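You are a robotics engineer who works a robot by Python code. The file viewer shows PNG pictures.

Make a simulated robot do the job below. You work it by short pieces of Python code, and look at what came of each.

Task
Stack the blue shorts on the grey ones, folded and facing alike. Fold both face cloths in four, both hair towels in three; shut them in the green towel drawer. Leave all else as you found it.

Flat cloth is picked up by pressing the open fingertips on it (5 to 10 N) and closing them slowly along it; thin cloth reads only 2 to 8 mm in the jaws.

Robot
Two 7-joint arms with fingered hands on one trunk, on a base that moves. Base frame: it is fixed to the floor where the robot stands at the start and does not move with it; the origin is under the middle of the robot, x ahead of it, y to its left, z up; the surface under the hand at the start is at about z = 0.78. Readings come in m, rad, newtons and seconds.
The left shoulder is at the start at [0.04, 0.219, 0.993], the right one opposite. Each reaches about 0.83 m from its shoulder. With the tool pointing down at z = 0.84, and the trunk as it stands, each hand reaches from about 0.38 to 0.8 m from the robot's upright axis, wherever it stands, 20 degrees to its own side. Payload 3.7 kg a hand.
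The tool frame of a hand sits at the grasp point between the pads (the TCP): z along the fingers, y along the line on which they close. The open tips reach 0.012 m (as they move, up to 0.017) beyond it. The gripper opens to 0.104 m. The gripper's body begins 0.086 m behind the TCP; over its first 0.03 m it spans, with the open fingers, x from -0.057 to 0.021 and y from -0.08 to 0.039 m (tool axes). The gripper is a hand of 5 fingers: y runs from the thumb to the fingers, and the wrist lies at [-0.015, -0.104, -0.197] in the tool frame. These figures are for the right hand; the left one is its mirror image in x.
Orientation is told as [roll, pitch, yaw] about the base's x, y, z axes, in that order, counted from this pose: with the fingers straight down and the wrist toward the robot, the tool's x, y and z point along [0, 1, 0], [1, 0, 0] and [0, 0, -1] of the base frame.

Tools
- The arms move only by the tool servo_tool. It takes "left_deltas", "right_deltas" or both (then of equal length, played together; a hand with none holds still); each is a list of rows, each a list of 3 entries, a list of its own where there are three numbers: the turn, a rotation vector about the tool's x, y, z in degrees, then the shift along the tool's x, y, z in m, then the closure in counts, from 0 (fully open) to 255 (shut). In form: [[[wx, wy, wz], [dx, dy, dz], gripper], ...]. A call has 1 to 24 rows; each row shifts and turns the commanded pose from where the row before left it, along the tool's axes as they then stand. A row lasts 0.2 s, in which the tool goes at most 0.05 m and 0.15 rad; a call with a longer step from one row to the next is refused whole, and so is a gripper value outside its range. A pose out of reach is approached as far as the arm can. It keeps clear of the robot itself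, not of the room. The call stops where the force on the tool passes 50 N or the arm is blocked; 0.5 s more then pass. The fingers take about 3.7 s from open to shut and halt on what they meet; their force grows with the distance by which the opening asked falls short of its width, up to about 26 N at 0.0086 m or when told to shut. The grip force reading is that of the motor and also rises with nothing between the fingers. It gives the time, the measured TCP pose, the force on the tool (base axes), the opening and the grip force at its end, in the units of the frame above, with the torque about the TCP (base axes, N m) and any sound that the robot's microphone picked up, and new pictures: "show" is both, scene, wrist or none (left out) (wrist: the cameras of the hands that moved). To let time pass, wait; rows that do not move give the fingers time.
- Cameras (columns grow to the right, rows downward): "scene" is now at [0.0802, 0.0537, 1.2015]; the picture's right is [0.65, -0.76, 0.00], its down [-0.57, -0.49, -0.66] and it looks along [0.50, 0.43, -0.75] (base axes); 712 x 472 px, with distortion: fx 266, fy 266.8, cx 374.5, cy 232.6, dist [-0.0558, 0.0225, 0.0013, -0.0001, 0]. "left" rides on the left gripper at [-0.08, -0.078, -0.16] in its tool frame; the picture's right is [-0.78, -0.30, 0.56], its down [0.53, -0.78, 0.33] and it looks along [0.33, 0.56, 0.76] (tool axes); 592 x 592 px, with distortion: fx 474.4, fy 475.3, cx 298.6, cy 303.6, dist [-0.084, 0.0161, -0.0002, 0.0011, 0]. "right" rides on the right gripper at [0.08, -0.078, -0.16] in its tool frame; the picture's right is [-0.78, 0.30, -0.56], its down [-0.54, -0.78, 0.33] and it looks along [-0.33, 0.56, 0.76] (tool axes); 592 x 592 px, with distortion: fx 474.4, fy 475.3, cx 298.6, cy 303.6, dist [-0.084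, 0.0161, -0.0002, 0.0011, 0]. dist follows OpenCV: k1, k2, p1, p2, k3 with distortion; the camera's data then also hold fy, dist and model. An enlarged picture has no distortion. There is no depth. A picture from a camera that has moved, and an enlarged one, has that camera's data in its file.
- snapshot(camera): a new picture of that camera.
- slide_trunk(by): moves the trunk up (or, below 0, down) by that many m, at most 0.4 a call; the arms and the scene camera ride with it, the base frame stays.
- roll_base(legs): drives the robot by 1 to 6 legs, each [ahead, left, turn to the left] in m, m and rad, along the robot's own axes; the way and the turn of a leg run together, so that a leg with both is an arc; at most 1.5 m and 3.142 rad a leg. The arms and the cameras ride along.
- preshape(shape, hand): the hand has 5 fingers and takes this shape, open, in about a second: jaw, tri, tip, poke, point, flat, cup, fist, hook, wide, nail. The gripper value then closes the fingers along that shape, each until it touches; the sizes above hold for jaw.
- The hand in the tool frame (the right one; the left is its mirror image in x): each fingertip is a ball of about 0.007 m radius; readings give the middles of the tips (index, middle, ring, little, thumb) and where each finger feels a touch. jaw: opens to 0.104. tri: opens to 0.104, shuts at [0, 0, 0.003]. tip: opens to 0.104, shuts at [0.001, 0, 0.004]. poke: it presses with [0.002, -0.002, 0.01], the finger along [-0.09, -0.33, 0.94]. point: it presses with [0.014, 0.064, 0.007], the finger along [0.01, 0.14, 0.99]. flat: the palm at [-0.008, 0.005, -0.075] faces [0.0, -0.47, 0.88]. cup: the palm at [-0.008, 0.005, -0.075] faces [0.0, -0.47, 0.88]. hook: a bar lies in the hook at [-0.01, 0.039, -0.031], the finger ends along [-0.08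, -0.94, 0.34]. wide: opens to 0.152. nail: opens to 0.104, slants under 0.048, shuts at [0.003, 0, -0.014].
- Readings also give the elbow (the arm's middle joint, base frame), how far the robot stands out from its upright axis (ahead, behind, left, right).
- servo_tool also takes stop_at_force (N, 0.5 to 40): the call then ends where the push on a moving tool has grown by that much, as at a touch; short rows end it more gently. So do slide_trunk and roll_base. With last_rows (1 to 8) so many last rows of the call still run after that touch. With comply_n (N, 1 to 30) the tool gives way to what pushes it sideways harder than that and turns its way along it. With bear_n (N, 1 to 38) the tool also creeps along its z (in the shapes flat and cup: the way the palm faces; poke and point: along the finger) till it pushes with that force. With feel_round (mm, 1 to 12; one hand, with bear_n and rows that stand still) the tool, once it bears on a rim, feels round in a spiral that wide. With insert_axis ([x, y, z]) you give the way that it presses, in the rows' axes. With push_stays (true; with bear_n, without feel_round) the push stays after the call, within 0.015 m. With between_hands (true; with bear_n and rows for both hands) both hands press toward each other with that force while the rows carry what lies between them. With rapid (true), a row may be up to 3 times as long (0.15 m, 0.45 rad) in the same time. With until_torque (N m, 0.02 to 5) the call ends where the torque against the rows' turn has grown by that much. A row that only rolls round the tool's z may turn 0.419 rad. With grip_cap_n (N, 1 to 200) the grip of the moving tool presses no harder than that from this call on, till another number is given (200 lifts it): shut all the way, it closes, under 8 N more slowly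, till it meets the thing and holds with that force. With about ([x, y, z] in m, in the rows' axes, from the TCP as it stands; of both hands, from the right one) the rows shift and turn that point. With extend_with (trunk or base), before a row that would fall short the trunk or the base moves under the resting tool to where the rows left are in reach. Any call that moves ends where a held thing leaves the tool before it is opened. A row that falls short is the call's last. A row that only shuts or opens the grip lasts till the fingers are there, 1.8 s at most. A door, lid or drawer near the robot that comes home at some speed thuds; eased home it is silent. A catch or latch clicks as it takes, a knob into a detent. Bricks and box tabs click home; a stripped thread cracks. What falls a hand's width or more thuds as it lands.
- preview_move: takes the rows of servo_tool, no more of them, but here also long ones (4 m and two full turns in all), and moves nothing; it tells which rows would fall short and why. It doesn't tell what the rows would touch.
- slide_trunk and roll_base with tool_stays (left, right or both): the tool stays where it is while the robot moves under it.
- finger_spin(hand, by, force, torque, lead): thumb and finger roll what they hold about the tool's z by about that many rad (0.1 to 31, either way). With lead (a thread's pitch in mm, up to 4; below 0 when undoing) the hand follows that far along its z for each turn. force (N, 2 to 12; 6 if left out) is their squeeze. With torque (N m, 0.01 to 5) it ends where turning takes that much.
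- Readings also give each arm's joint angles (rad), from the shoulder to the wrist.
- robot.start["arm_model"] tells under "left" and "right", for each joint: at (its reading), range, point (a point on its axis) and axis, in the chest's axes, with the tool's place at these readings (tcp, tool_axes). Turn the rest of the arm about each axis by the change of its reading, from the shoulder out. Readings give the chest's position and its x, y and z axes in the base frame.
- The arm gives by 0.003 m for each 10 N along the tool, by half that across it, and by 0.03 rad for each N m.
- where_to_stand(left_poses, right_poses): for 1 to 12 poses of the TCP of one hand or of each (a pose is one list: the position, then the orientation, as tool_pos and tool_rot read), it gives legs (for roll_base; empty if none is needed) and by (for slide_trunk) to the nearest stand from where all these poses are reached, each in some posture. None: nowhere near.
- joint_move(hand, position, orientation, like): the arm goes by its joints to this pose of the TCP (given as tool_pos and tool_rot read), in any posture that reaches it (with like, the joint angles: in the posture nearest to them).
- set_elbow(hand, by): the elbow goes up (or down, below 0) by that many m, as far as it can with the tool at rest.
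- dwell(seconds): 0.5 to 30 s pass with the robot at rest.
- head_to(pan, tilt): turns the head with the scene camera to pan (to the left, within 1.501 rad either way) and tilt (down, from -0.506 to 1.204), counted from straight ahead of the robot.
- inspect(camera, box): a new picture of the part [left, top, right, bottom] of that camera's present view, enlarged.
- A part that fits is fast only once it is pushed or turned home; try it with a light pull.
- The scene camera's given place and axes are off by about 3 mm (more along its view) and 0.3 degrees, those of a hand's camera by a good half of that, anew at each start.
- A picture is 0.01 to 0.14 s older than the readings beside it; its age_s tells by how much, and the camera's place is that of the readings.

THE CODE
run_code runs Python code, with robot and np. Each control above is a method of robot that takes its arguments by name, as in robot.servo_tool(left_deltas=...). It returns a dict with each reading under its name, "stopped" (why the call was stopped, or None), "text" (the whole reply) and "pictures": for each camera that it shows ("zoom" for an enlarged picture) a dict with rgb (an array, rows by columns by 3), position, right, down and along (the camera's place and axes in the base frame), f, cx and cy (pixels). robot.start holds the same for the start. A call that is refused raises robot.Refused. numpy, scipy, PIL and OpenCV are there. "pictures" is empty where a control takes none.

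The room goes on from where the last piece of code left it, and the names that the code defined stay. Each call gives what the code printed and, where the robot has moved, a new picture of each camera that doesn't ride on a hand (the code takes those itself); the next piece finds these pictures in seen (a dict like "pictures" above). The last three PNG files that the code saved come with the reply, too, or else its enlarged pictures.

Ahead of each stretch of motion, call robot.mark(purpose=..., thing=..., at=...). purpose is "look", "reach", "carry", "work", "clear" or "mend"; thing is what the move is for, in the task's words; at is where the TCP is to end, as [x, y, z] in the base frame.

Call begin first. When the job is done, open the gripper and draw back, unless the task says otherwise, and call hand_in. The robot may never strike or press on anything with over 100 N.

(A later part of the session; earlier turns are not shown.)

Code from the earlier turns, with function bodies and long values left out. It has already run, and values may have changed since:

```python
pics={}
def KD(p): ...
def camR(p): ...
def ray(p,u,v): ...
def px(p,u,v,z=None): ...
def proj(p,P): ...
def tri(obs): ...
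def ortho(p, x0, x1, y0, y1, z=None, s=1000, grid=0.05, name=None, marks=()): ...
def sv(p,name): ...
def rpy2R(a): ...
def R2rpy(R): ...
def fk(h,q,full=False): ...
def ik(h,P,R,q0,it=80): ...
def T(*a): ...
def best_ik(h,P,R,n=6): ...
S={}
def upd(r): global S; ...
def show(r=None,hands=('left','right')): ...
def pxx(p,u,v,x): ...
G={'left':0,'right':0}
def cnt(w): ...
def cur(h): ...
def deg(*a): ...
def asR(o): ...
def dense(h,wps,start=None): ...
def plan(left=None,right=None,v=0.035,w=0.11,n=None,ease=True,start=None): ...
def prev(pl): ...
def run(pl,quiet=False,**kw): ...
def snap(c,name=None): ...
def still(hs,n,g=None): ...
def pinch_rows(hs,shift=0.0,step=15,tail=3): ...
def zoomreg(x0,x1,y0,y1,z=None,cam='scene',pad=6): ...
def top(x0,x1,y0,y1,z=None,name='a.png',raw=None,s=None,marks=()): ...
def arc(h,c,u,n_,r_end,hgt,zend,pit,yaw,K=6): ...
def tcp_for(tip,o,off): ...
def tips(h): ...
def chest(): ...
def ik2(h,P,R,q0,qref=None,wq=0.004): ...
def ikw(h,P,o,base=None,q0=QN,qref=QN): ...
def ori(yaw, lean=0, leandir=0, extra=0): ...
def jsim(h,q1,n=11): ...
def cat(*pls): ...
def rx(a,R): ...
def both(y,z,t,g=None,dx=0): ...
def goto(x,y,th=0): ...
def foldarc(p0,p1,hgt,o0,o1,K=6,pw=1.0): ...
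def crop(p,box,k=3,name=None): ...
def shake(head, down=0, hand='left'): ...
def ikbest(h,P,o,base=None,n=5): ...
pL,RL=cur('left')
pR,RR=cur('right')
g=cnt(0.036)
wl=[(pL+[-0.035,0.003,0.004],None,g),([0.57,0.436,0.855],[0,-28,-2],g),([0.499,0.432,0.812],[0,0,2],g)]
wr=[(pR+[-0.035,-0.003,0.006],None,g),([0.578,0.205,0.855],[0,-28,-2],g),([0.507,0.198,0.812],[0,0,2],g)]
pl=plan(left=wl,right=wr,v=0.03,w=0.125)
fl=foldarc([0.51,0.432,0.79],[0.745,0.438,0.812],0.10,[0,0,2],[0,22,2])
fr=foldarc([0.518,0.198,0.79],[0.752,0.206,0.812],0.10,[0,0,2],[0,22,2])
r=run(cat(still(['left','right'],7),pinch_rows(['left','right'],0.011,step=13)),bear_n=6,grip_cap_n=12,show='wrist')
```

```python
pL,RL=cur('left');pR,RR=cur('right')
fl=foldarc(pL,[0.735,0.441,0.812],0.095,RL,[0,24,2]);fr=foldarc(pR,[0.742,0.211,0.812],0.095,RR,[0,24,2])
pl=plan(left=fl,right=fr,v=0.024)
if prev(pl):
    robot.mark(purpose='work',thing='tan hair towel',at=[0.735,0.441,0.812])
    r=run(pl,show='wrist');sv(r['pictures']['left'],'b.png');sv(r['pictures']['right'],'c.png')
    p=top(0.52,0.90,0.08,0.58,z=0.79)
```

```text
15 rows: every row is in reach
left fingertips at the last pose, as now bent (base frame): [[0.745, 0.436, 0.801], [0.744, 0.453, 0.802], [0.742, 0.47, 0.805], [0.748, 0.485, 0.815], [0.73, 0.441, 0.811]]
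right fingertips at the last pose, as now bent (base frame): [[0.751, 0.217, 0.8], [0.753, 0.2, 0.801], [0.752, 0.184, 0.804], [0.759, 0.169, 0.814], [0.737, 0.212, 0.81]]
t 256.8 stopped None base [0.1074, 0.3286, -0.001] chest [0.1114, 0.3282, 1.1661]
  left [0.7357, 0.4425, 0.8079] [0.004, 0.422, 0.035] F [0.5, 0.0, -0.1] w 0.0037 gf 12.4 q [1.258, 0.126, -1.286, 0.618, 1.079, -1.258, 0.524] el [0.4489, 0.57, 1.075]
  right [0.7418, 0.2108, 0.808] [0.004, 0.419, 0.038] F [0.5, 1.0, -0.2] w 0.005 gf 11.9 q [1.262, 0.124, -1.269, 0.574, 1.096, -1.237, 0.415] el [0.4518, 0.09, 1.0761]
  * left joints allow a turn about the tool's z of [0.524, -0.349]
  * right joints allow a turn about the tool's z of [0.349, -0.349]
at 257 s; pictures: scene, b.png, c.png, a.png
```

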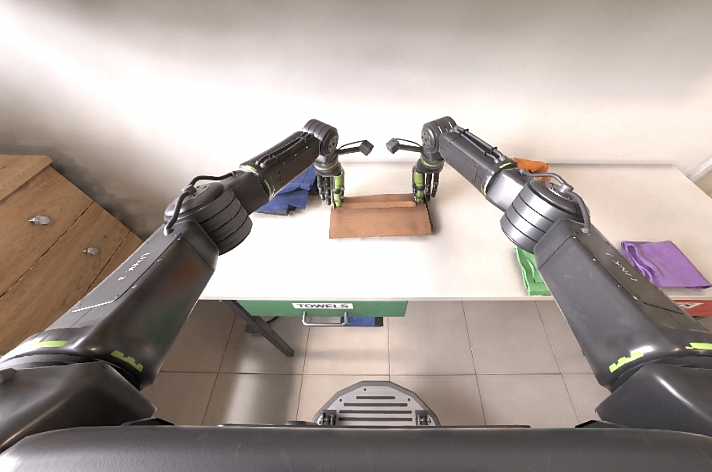

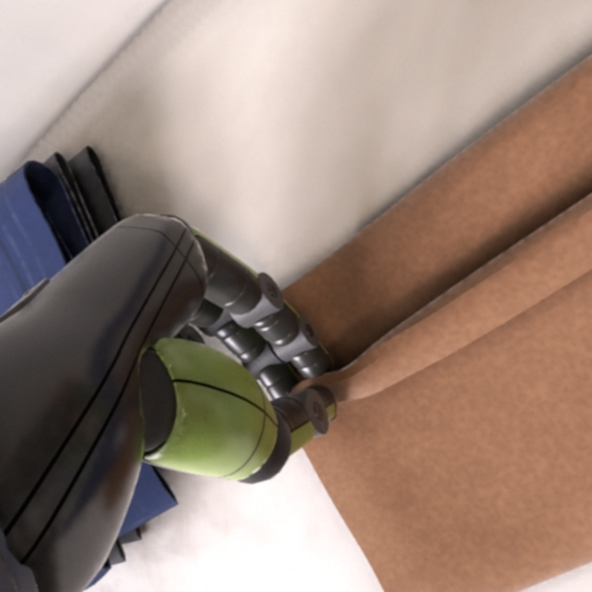

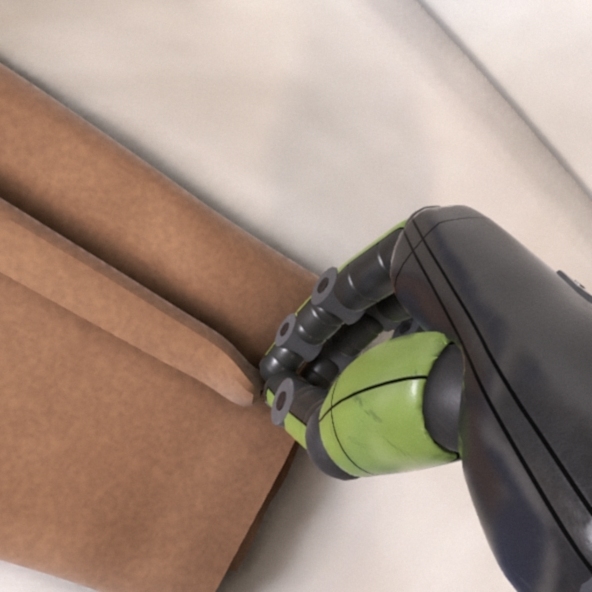

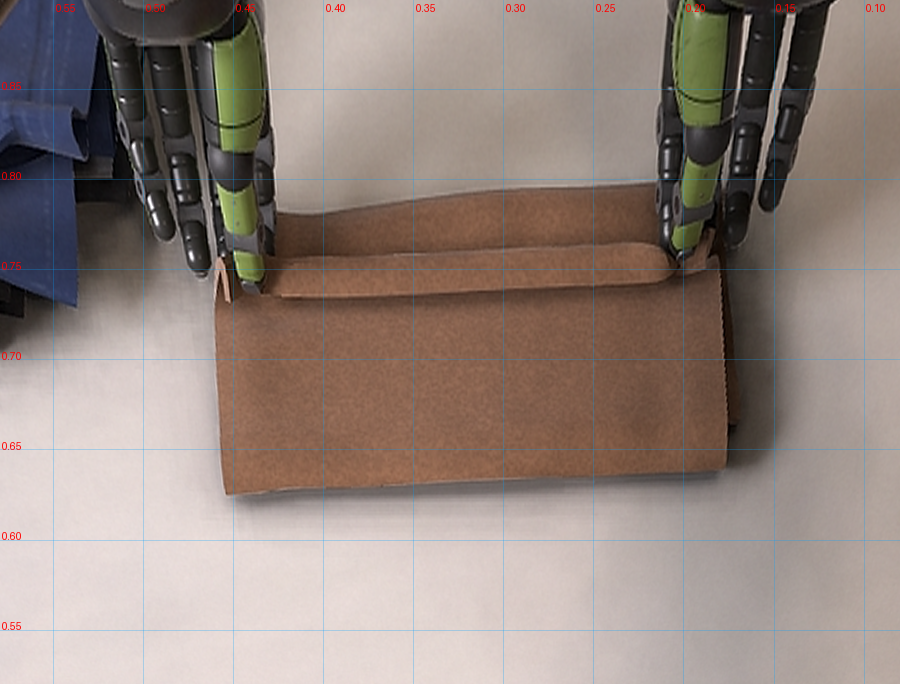

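```python
pL,RL=cur('left');pR,RR=cur('right');g=cnt(0.04)
robot.mark(purpose='clear',thing='tan hair towel',at=[0.775,0.443,0.87])
wl=[(pL+[0.008,0,0.002],[0,20,2],255),(pL+[0.026,0,0.012],[0,14,2],g)];wr=[(pR+[0.010,0,0.002],[0,20,2],255),(pR+[0.028,0,0.012],[0,14,2],g)]
pl=cat(plan(left=wl,right=wr,n=9,ease=False))
st={'left':(wl[-1][0],asR(wl[-1][1])),'right':(wr[-1][0],asR(wr[-1][1]))}
G0=dict(G);G.update(left=g,right=g)
pl=cat(pl,plan(left=[(pL+[0.04,0,0.07],[0,0,2],g)],right=[(pR+[0.04,0,0.07],[0,0,2],g)],v=0.025,start=st));G.update(G0)
if prev(pl):
    r=run(pl,show='wrist');sv(r['pictures']['left'],'b.png');sv(r['pictures']['right'],'c.png')
    p=top(0.52,0.90,0.08,0.58,z=0.79)
```

```text
13 rows: every row is in reach
left fingertips at the last pose, as now bent (base frame): [[0.786, 0.436, 0.874], [0.782, 0.453, 0.875], [0.778, 0.47, 0.878], [0.78, 0.485, 0.89], [0.77, 0.441, 0.876]]
right fingertips at the last pose, as now bent (base frame): [[0.789, 0.217, 0.875], [0.791, 0.2, 0.875], [0.788, 0.184, 0.878], [0.79, 0.168, 0.89], [0.781, 0.212, 0.878]]
t 260.6 stopped None base [0.1074, 0.3286, -0.001] chest [0.1112, 0.3282, 1.1654]
  left [0.7752, 0.4421, 0.8784] [-0.003, 0.0, 0.038] F [0.2, 0.0, 0.0] w 0.0382 gf 0.1 q [1.288, 0.351, -1.353, 1.136, 0.785, -1.124, 0.908] el [0.4389, 0.64, 1.085]
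  right [0.7818, 0.2111, 0.8773] [-0.004, 0.003, 0.031] F [0.4, 0.4, -0.2] w 0.0395 gf 0.0 q [1.288, 0.365, -1.342, 1.105, 0.831, -1.08, 0.799] el [0.4408, 0.0162, 1.0859]
  * left joints allow a turn about the tool's z of [1.222, -1.047]
  * right joints allow a turn about the tool's z of [1.047, -1.047]
at 261 s; pictures: scene, b.png, c.png, a.png
```

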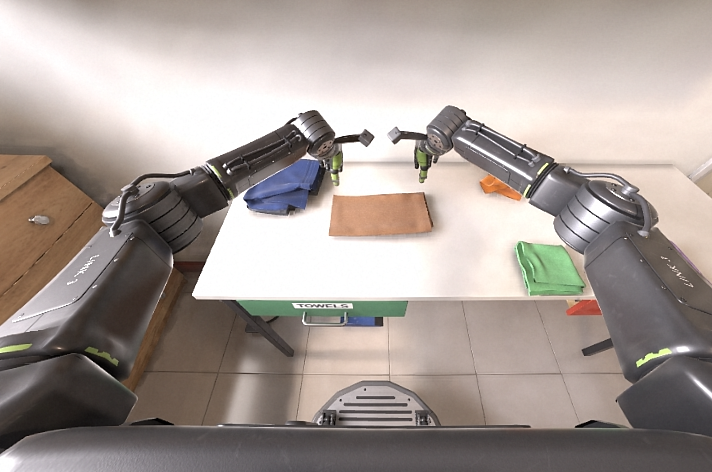

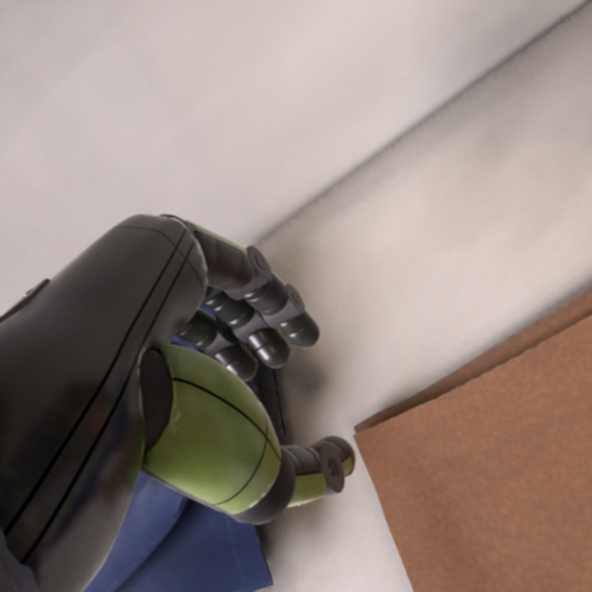

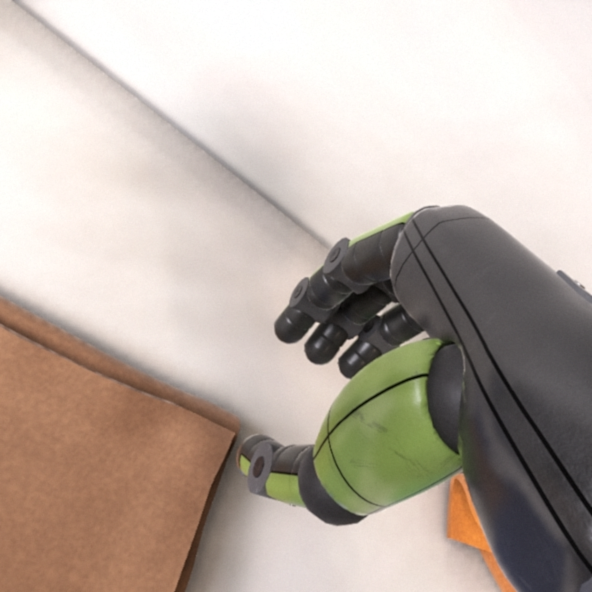

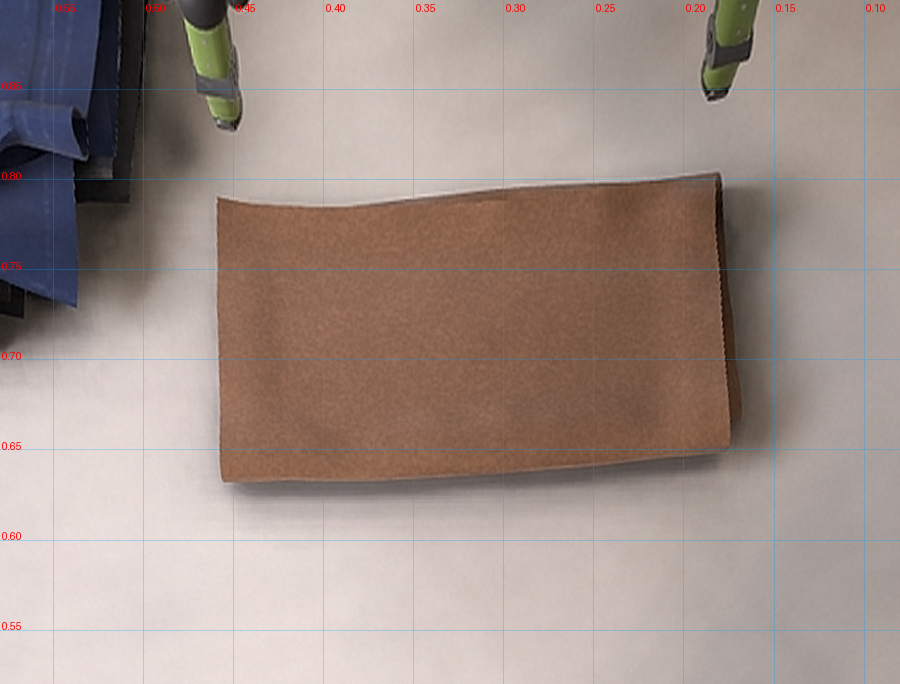

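```python
g=cnt(0.04)
robot.mark(purpose='clear',thing='tan hair towel',at=[0.64,0.52,0.90])
r=run(plan(left=[([0.66,0.52,0.90],[0,0,0],g)],right=[([0.62,0.12,0.90],[0,0,0],g)],v=0.04),quiet=True)
robot.mark(purpose='reach',thing='orange hair towel',at=[0.68,0.11,0.90])
r=goto(0.13,-0.08)
o2=zoomreg(0.76,0.98,-0.27,0.02,z=0.80,pad=4);sv(o2,'a.png');pics['o2']=o2
Lp=snap('left');sv(Lp,'b.png')
p=top(0.44,0.98,-0.5,0.22,z=0.785,name='c.png')
```

```text
t 266.3 stopped None base [0.1299, -0.0779, 0.01] chest [0.1356, -0.078, 1.1666]
  left [0.6861, 0.1145, 0.9] [0.0, 0.004, 0.0] F [0.2, 0.0, -0.2] w 0.0382 gf 0.0 q [1.232, 0.798, -1.339, 1.785, 0.796, -1.244, 1.033] el [0.3929, 0.357, 1.0927]
  right [0.646, -0.2859, 0.9004] [0.003, 0.0, 0.007] F [0.0, 0.1, -0.3] w 0.0395 gf 0.2 q [1.199, 0.937, -1.335, 1.97, 0.78, -1.257, 1.091] el [0.367, -0.5389, 1.098]
at 266 s; pictures: scene, a.png, b.png, c.png
```

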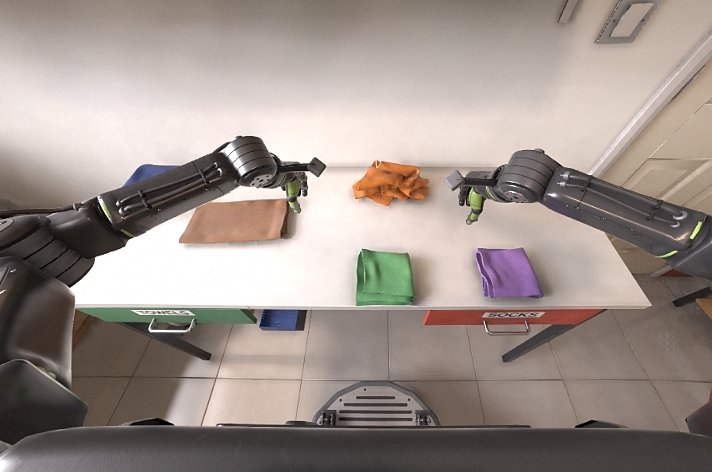

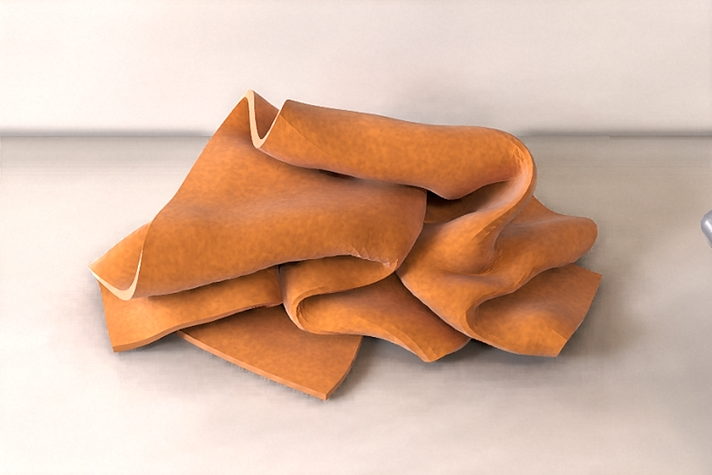

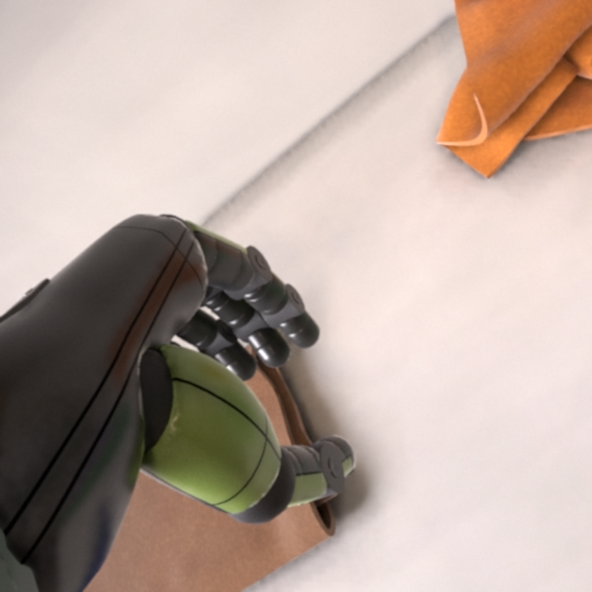

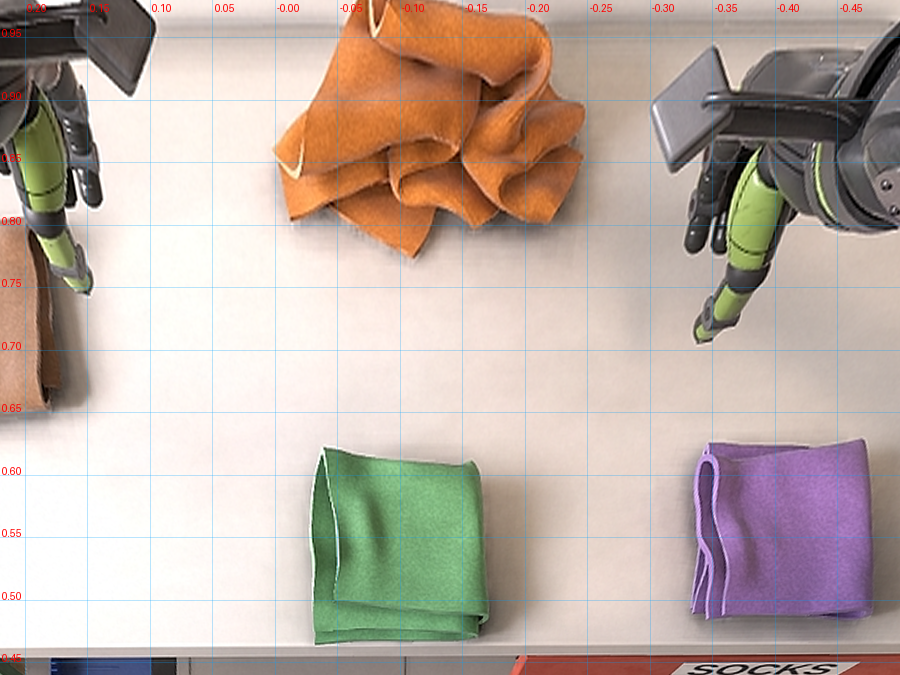

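```python
p=snap('scene'); sv(p,'s.png')
top(0.42,0.98,-0.56,0.5,0.785,'a.png')
import inspect as _i
print(S['text'])
```

```text
clock: 266.3
left_tool_pos: [0.6861, 0.1145, 0.9]
left_tool_rot: [0.0, 0.004, 0.0]
left_wrist_force: [0.2, 0.0, -0.2]
left_torque: [0.0, 0.02, 0.0]
left_grip_width: 0.0382
left_grasp_force: 0.0
left_shape: jaw
left_fingertips: [[-0.0059, 0.0269, 0.0045], [0.0112, 0.0265, 0.0042], [0.0278, 0.0276, 0.0003], [0.0428, 0.0302, -0.0122], [-0.0004, -0.0281, 0.0031]]
left_joint angles: [1.232, 0.798, -1.339, 1.785, 0.796, -1.244, 1.033]
left_elbow: [0.3929, 0.357, 1.0927]
right_tool_pos: [0.646, -0.2859, 0.9004]
right_tool_rot: [0.003, 0.0, 0.007]
right_wrist_force: [0.0, 0.1, -0.3]
right_torque: [-0.01, -0.03, 0.0]
right_grip_width: 0.0395
right_grasp_force: 0.2
right_shape: jaw
right_fingertips: [[0.0067, 0.0271, 0.0041], [-0.011, 0.027, 0.0035], [-0.0274, 0.0275, -0.0003], [-0.0434, 0.0306, -0.0116], [0.0001, -0.0276, 0.0032]]
right_joint angles: [1.199, 0.937, -1.335, 1.97, 0.78, -1.257, 1.091]
right_elbow: [0.367, -0.5389, 1.098]
trunk travel left (down, up): [-0.404, 0.067]
robot x, y, heading: [0.1299, -0.0779, 0.01]
stands out: [0.62, 0.34, 0.5, 0.54]
chest position: [0.1356, -0.078, 1.1666]
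chest axes: [[1.0, 0.0067, -0.0024], [-0.0067, 1.0, 0.0007], [0.0024, -0.0007, 1.0]]
head pan, tilt: [0.002, 0.918]
at 266 s; pictures: s.png, a.png
```

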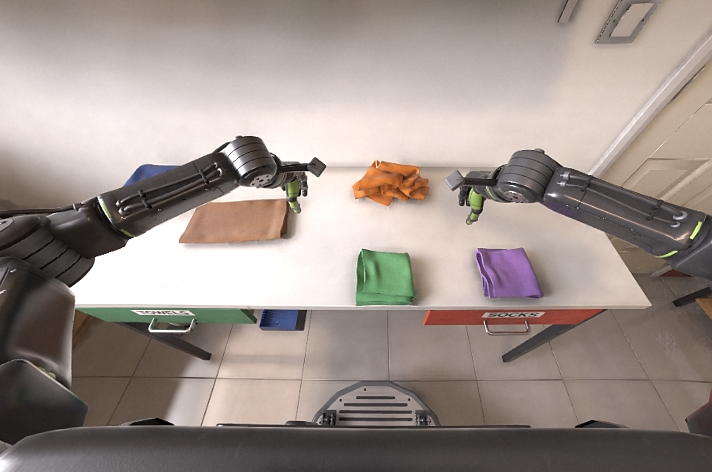

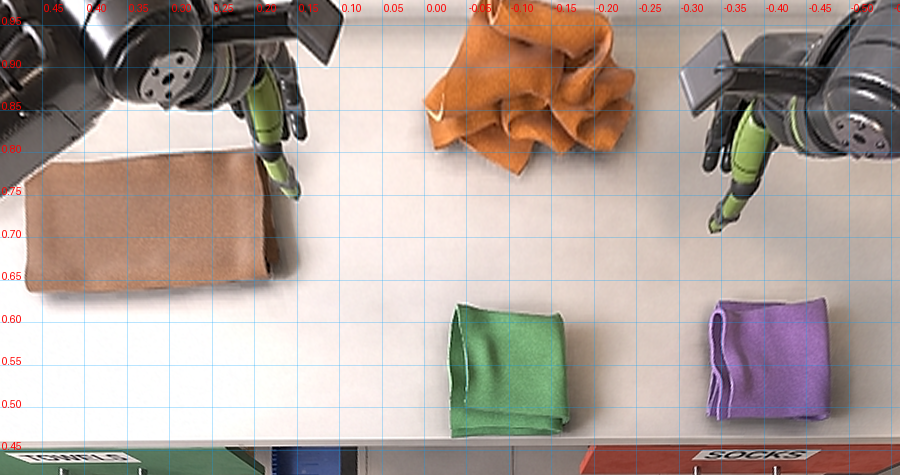

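```python
pics['g0']=top(0.44,0.68,-0.36,0.02,0.795,'a.png',raw='b.png')
p=zoomreg(0.74,0.97,-0.28,0.03,0.80); sv(p,'c.png'); pics['o3']=p
pl=plan(right=[((0.58,-0.17,0.875),[0,0,0],cnt(0.06)),((0.545,-0.125,0.815),[0,0,0],cnt(0.07))])
print(prev(pl), len(pl['right_deltas']))
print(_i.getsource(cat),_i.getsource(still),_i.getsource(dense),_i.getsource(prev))
```

```text
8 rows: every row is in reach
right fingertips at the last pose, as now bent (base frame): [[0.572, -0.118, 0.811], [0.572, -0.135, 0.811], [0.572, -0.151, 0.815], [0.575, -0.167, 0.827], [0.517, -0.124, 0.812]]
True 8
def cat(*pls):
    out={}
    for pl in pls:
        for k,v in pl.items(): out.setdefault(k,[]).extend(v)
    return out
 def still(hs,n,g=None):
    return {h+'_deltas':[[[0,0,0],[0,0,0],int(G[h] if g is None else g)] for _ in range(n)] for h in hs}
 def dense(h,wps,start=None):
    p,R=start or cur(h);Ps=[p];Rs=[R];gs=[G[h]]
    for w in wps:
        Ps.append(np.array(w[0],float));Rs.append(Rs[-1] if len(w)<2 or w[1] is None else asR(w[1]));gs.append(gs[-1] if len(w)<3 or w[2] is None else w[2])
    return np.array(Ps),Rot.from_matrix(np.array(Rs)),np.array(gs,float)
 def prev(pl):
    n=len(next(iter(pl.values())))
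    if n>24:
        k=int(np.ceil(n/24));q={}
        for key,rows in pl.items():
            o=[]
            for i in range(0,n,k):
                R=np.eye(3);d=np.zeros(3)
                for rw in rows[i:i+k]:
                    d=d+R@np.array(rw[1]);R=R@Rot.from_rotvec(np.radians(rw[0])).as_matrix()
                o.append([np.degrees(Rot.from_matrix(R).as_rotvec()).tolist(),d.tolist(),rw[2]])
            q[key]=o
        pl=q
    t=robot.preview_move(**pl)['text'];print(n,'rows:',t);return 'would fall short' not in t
at 266 s; pictures: scene, a.png, b.png, c.png
```

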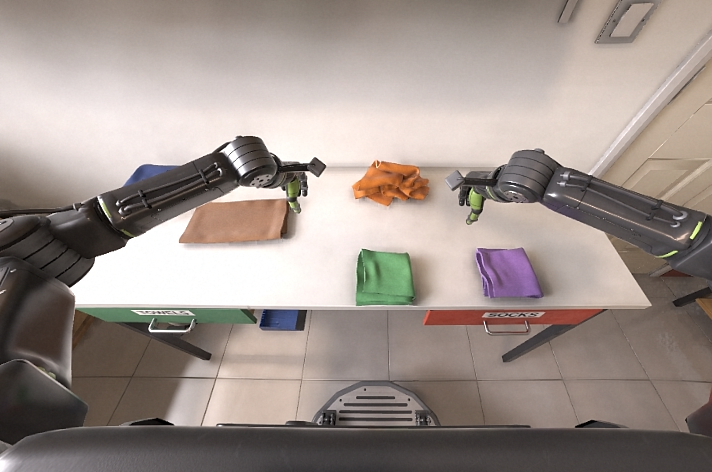

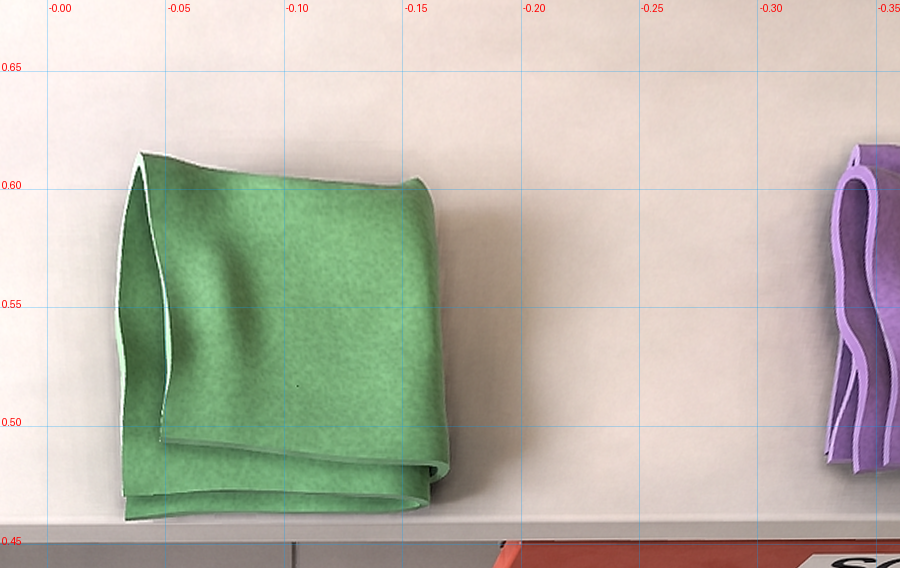

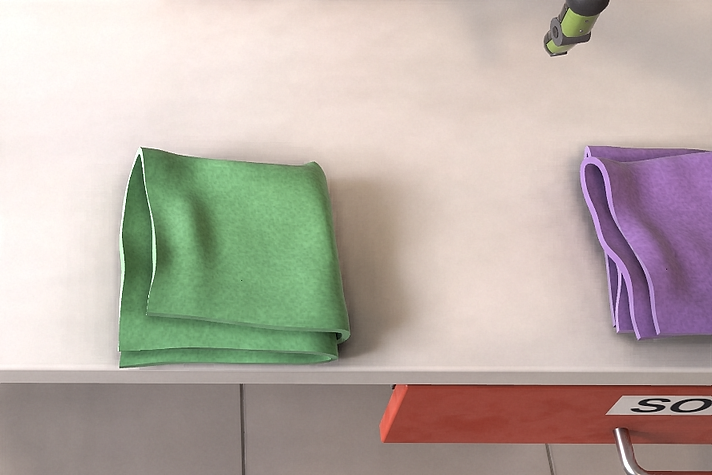

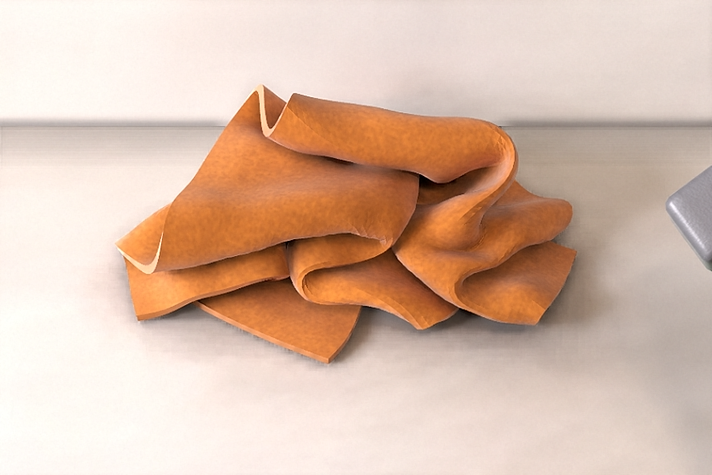

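```python
robot.mark(purpose='reach',thing='green face cloth',at=[0.54,-0.105,0.80])
pl=plan(right=[((0.575,-0.15,0.875),[0,0,0],cnt(0.06)),((0.542,-0.105,0.835),[0,0,0],cnt(0.065)),((0.54,-0.105,0.806),[0,0,0],cnt(0.065))])
r=run(pl)
robot.mark(purpose='carry',thing='green face cloth (aside, to make room for the orange hair towel)',at=[0.555,-0.235,0.80])
pl=cat(still(['right'],5),{'right_deltas':[[[0,0,0],[-0.01,0.001,0],G['right']] for _ in range(3)]})
r=run(pl,bear_n=2.5)
top(0.44,0.68,-0.36,0.02,0.795,'a.png',raw='b.png')
sv(snap('right'),'c.png')
```

```text
t 268.6 stopped None base [0.1299, -0.0779, 0.01] chest [0.1354, -0.0767, 1.1665]
  right [0.5396, -0.1034, 0.8063] [0.0, -0.003, -0.002] F [0.1, -0.2, 0.9] w 0.064 gf 0.1 q [0.997, 0.442, -1.557, 2.044, 0.353, -1.609, 1.578] el [0.423, -0.4119, 1.007]
  * right joints allow a turn about the tool's z of [1.396, -1.396]
t 270.7 stopped None base [0.1299, -0.0779, 0.01] chest [0.1353, -0.0768, 1.1665]
  right [0.5427, -0.1337, 0.8033] [0.002, -0.002, -0.002] F [0.0, 1.3, 1.9] w 0.065 gf 0.1 q [0.986, 0.545, -1.548, 2.086, 0.349, -1.553, 1.55] el [0.4099, -0.4421, 1.012]
  * right joints allow a turn about the tool's z of [1.571, -1.222]
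at 271 s; pictures: scene, a.png, b.png, c.png
```

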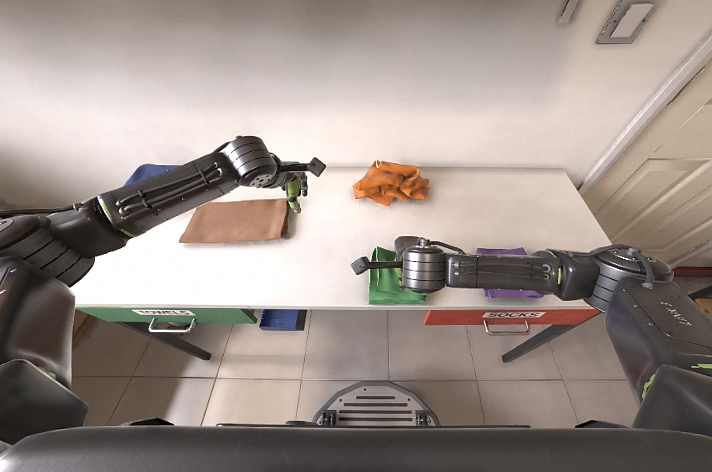

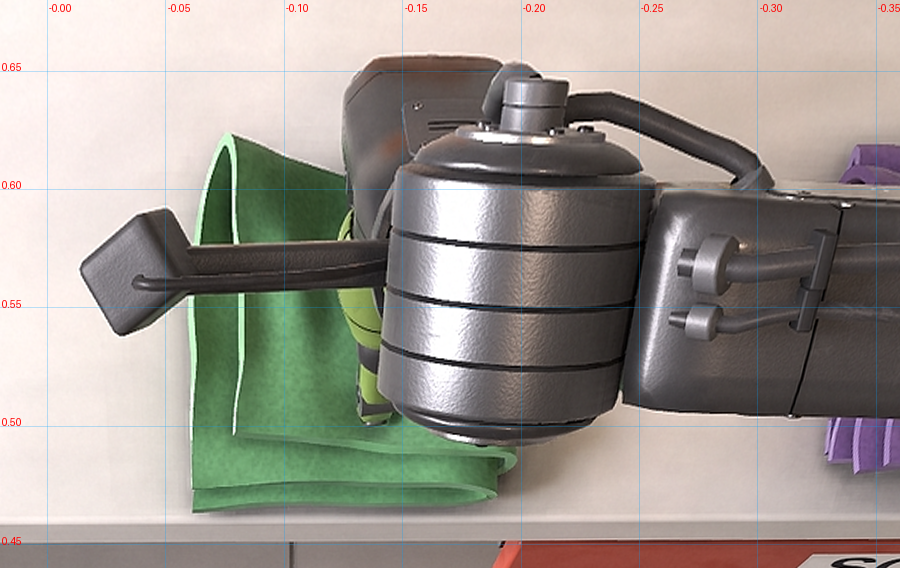

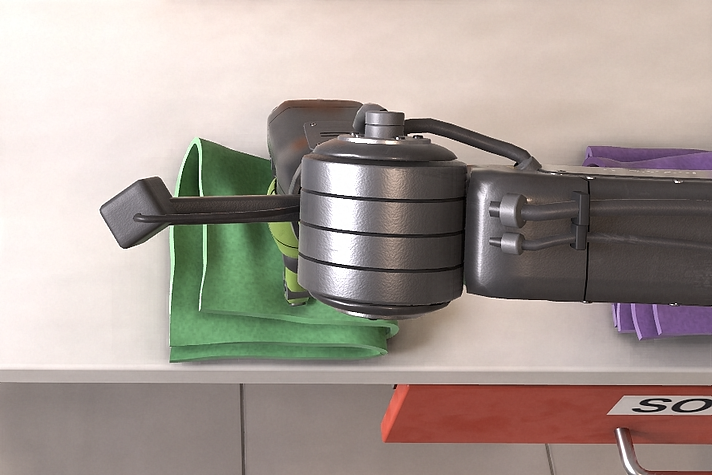

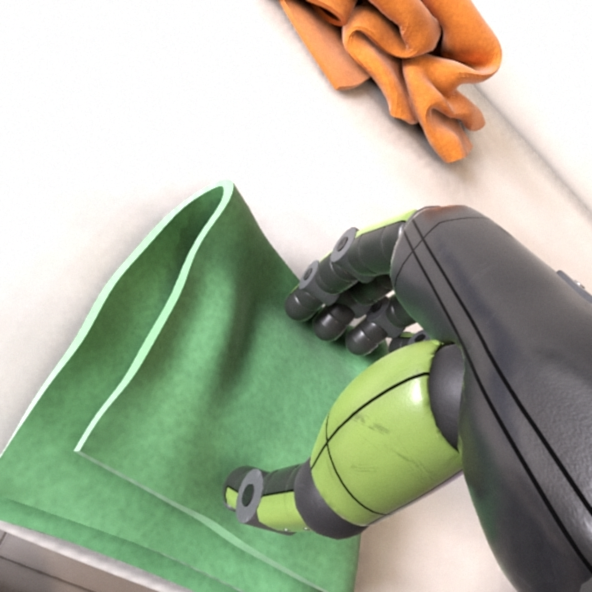

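```python
pl={'right_deltas':[[[0,0,0],[-d,d*0.13,0],G['right']] for d in [0.01,0.018,0.02,0.02,0.02,0.012,0.006]]}
r=run(pl,bear_n=2.5)
robot.mark(purpose='reach',thing='orange hair towel',at=[0.775,-0.095,0.80])
p0,_=cur('right')
pl=plan(right=[(p0+[0.002,0,0.035],[0,0,0],cnt(0.065)),((0.62,-0.20,0.88),[0,0,-8],cnt(0.05)),((0.745,-0.095,0.86),[0,-4,-22],cnt(0.03))])
print(prev(pl))
r=run(pl)
pics['rz2']=p=snap('right'); sv(p,'c.png')
ortho(p,0.73,0.88,-0.19,-0.01,z=0.781,s=4500,grid=0.01,name='b.png')
top(0.44,0.68,-0.50,-0.1,0.795,'a.png')
```

```text
t 272.5 stopped None base [0.1299, -0.0779, 0.01] chest [0.1348, -0.0773, 1.1667]
  right [0.5566, -0.2403, 0.8023] [0.004, 0.0, -0.002] F [-0.2, 1.4, 2.0] w 0.055 gf 0.2 q [0.965, 0.892, -1.496, 2.155, 0.389, -1.302, 1.421] el [0.3531, -0.5289, 1.046]
  * right joints allow a turn about the tool's z of [1.745, -4.189]
10 rows: every row is in reach
right fingertips at the last pose, as now bent (base frame): [[0.782, -0.103, 0.858], [0.773, -0.117, 0.857], [0.764, -0.131, 0.861], [0.758, -0.145, 0.873], [0.714, -0.081, 0.853]]
True
t 275.1 stopped None base [0.1299, -0.0779, 0.01] chest [0.1362, -0.0765, 1.1673]
  right [0.7451, -0.094, 0.8589] [-0.002, -0.073, -0.382] F [-0.2, -0.1, -0.6] w 0.032 gf 0.1 q [1.213, 0.124, -1.401, 1.227, 0.476, -1.494, 1.496] el [0.4729, -0.3139, 1.0601]
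  * right joints allow a turn about the tool's z of [0.873, -2.094]
at 275 s; pictures: scene, c.png, b.png, a.png
```

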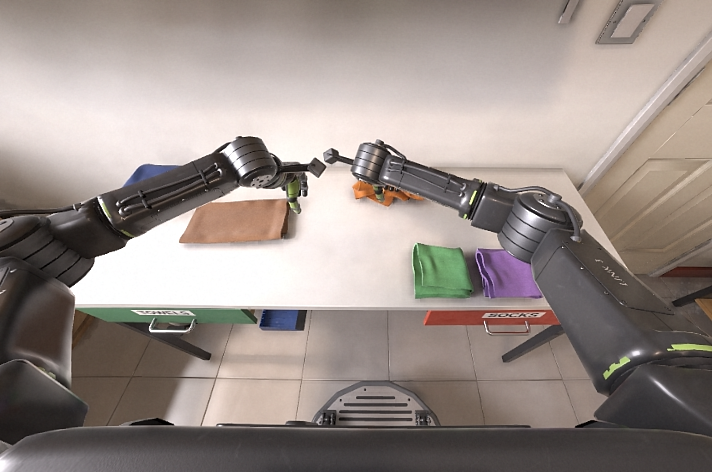

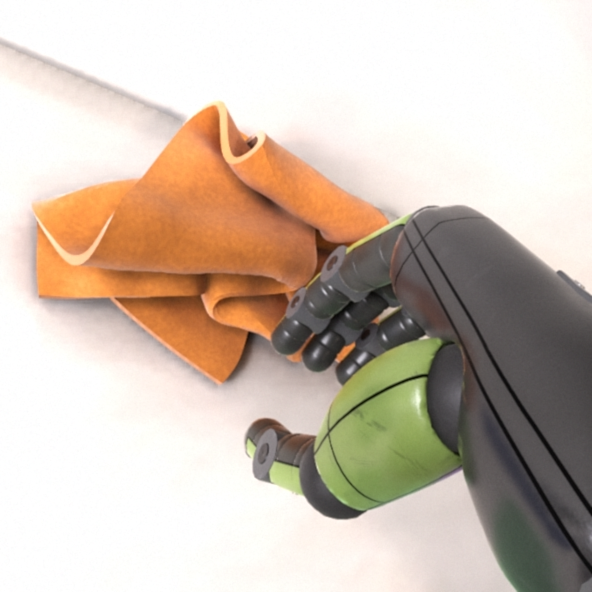

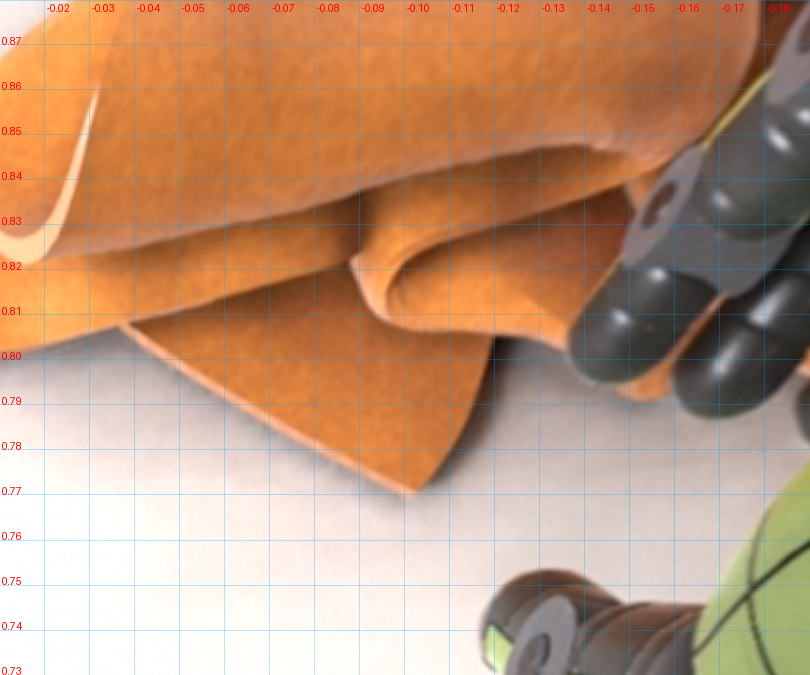

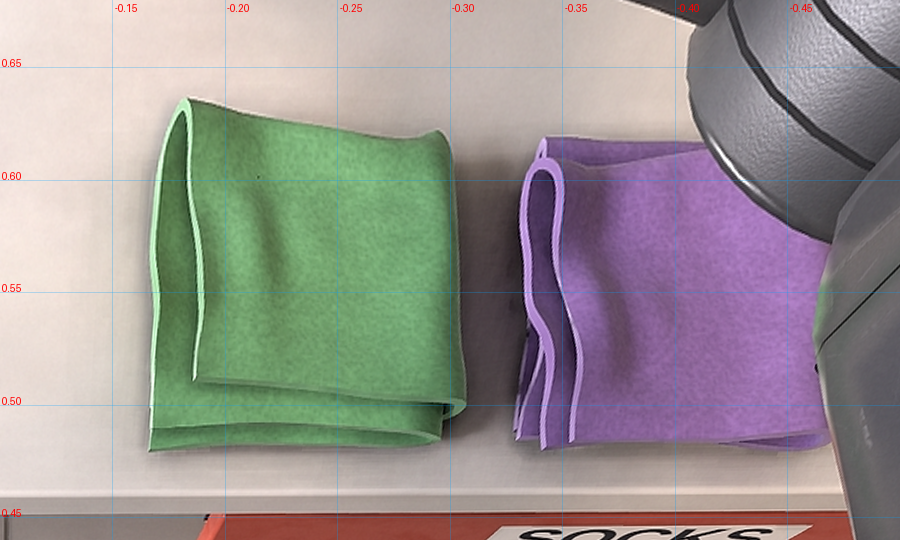

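```python
p=pics['rz2'];o=pics['o3']
for nm,a,b in [('C',(221,382),(329,361)),('loopL',(203,294),(291,275)),('looplow',(215,318),(308,301)),('A',(33,203),(116,245)),('B',(40,297),(138,320)),('V',(75,262),(150,272)),('topk',(220,103),(261,87))]:
    X,e=tri([(p,*a),(o,*b)]);print(nm,X.round(3),np.round(e,4))
z=robot.inspect(camera='right',box=[90,220,330,420])['pictures']['zoom'];sv(z,'a.png');pics['rz3']=z
print(p['position'],o['position'])
```

```text
C [ 0.776 -0.109  0.778] [0.005 0.005]
loopL [ 0.821 -0.089  0.793] [0.006 0.006]
looplow [ 0.81  -0.099  0.787] [0.004 0.004]
A [0.845 0.005 0.795] [0.005 0.005]
B [ 0.801 -0.008  0.783] [0.005 0.005]
V [ 0.81  -0.017  0.808] [0.004 0.004]
topk [ 0.937 -0.076  0.825] [0.003 0.003]
[0.692 0.014 1.013] [ 0.231 -0.077  1.37 ]
at 275 s; pictures: a.png
```

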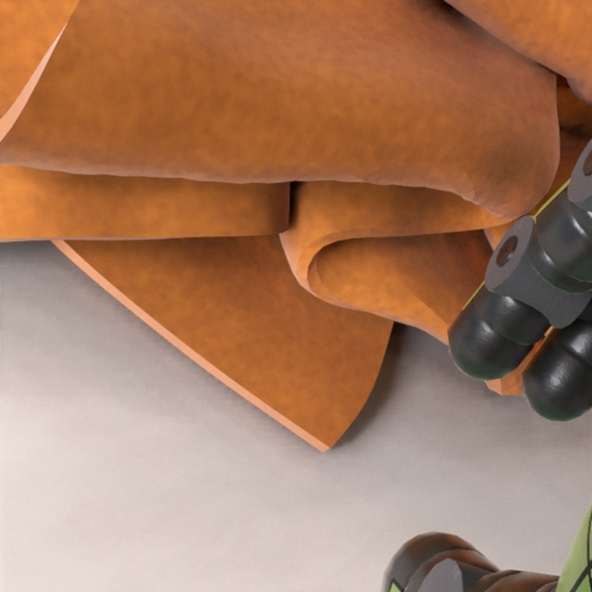

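```python
C=np.array([0.771,-0.102,0]);e1=np.array([0.5,0.866,0]);nn=np.array([0.866,-0.5,0])
oP=ori(60,8,-30,-4)
Pp=C+0.015*nn+0.015*e1
pl=plan(right=[((0.772,-0.097,0.848),ori(30,4,-30,-4),cnt(0.036)),(Pp+[0,0,0.815],oP,cnt(0.036))])
print(prev(pl))
robot.mark(purpose='reach',thing='orange hair towel',at=(Pp+[0,0,0.79]).tolist())
r=run(pl)
pics['rz4']=p=snap('right'); sv(p,'c.png')
T=tips('right');print(np.round(T,4))
ortho(p,0.73,0.88,-0.19,-0.01,z=0.781,s=4500,grid=0.01,name='b.png',marks=T)
```

```text
15 rows: every row is in reach
right fingertips at the last pose, as now bent (base frame): [[0.798, -0.075, 0.812], [0.813, -0.083, 0.814], [0.826, -0.09, 0.82], [0.839, -0.096, 0.834], [0.781, -0.116, 0.811]]
True
t 279.3 stopped None base [0.1299, -0.0779, 0.01] chest [0.1363, -0.0764, 1.1664]
  right [0.7921, -0.0976, 0.8149] [-0.141, -0.065, 1.056] F [0.0, -0.2, -0.4] w 0.037 gf 0.0 q [1.208, 0.202, -1.36, 0.796, 1.513, -0.733, -0.656] el [0.47, -0.3392, 1.0589]
  * right joints allow a turn about the tool's z of [0.175, -0.175]
[[ 0.8   -0.073  0.812]
 [ 0.814 -0.081  0.815]
 [ 0.828 -0.089  0.82 ]
 [ 0.84  -0.095  0.835]
 [ 0.78  -0.121  0.811]]
at 279 s; pictures: scene, c.png, b.png
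```

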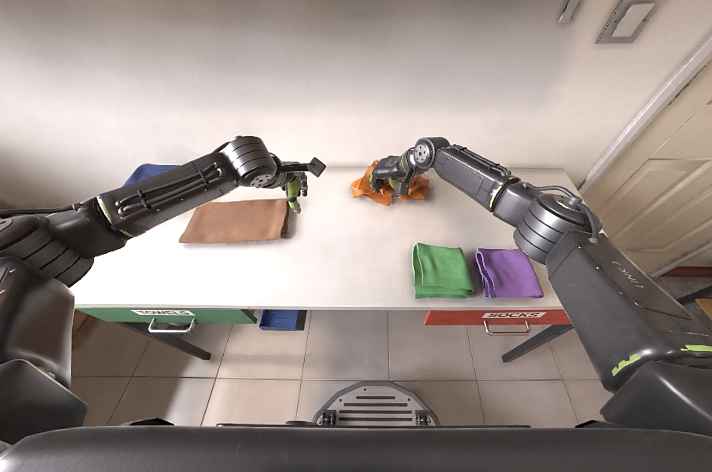

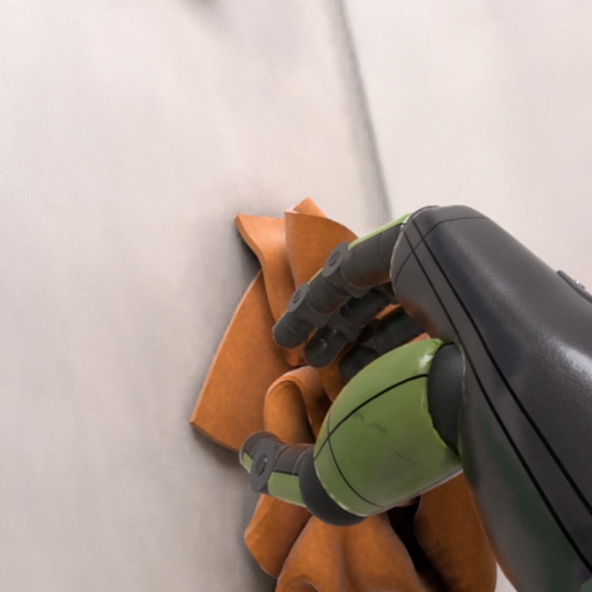

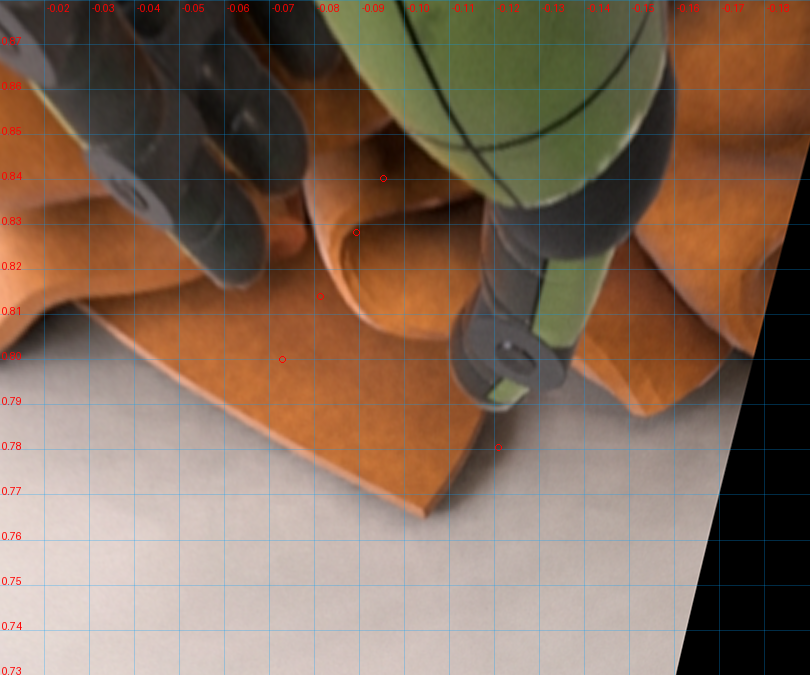

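```python
p0,_=cur('right')
Pq=p0-0.005*nn; Pq[2]=0.796
r=run(plan(right=[(Pq,oP)],n=3),quiet=True)
r=run(cat(still(['right'],7),pinch_rows(['right'],0.011,step=13)),bear_n=6,grip_cap_n=18)
pics['rz5']=p=snap('right'); sv(p,'c.png')
z=robot.inspect(camera='right',box=[150,240,390,480])['pictures']['zoom'];sv(z,'a.png')
print(r['text'])
```

```text
t 284.9 stopped None base [0.1299, -0.0779, 0.01] chest [0.1354, -0.0763, 1.1668]
  right [0.7951, -0.084, 0.7895] [-0.145, -0.077, 1.057] F [0.1, 0.9, 5.9] w 0.0055 gf 18.0 q [1.178, 0.12, -1.363, 0.656, 1.576, -0.682, -0.766] el [0.4689, -0.3129, 1.049]
  * left_mean force [0.21, 0.11, -0.19]
  * right_mean force [0.13, 0.76, 5.67]
  * right joints allow a turn about the tool's z of [0.0, -0.175]
clock: 284.9
left_tool_pos: [0.6856, 0.1163, 0.8999]
left_tool_rot: [-0.002, 0.004, 0.0]
left_wrist_force: [0.3, 0.2, -0.2]
left_mean force: [0.21, 0.11, -0.19]
left_torque: [-0.02, 0.04, -0.01]
left_grip_width: 0.0382
left_grasp_force: 0.1
left_shape: jaw
left_fingertips: [[-0.0059, 0.0269, 0.0045], [0.0112, 0.0265, 0.0042], [0.0278, 0.0276, 0.0003], [0.0428, 0.0302, -0.0122], [-0.0004, -0.0281, 0.0031]]
left_joint angles: [1.232, 0.798, -1.339, 1.787, 0.796, -1.244, 1.033]
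left_elbow: [0.3929, 0.357, 1.0928]
right_tool_pos: [0.7951, -0.084, 0.7895]
right_tool_rot: [-0.145, -0.077, 1.057]
right_wrist_force: [0.1, 0.9, 5.9]
right_mean force: [0.13, 0.76, 5.67]
right_torque: [-0.01, -0.16, 0.07]
right_grip_width: 0.0055
right_grasp_force: 18.0
right_shape: jaw
right_fingertips: [[0.0053, 0.0092, 0.0035], [-0.0113, 0.0049, 0.0011], [-0.0269, 0.0126, -0.0015], [-0.0437, 0.0081, -0.0122], [0.0005, 0.0022, -0.0029]]
right_joint angles: [1.178, 0.12, -1.363, 0.656, 1.576, -0.682, -0.766]
right_elbow: [0.4689, -0.3129, 1.049]
right joints allow a turn about the tool's z of: [0.0, -0.175]
trunk travel left (down, up): [-0.404, 0.068]
robot x, y, heading: [0.1299, -0.0779, 0.01]
stands out: [0.72, 0.34, 0.5, 0.31]
chest position: [0.1354, -0.0763, 1.1668]
chest axes: [[1.0, 0.0068, -0.0022], [-0.0068, 1.0, -0.0011], [0.0022, 0.0011, 1.0]]
head pan, tilt: [0.002, 0.918]
at 285 s; pictures: scene, c.png, a.png
```

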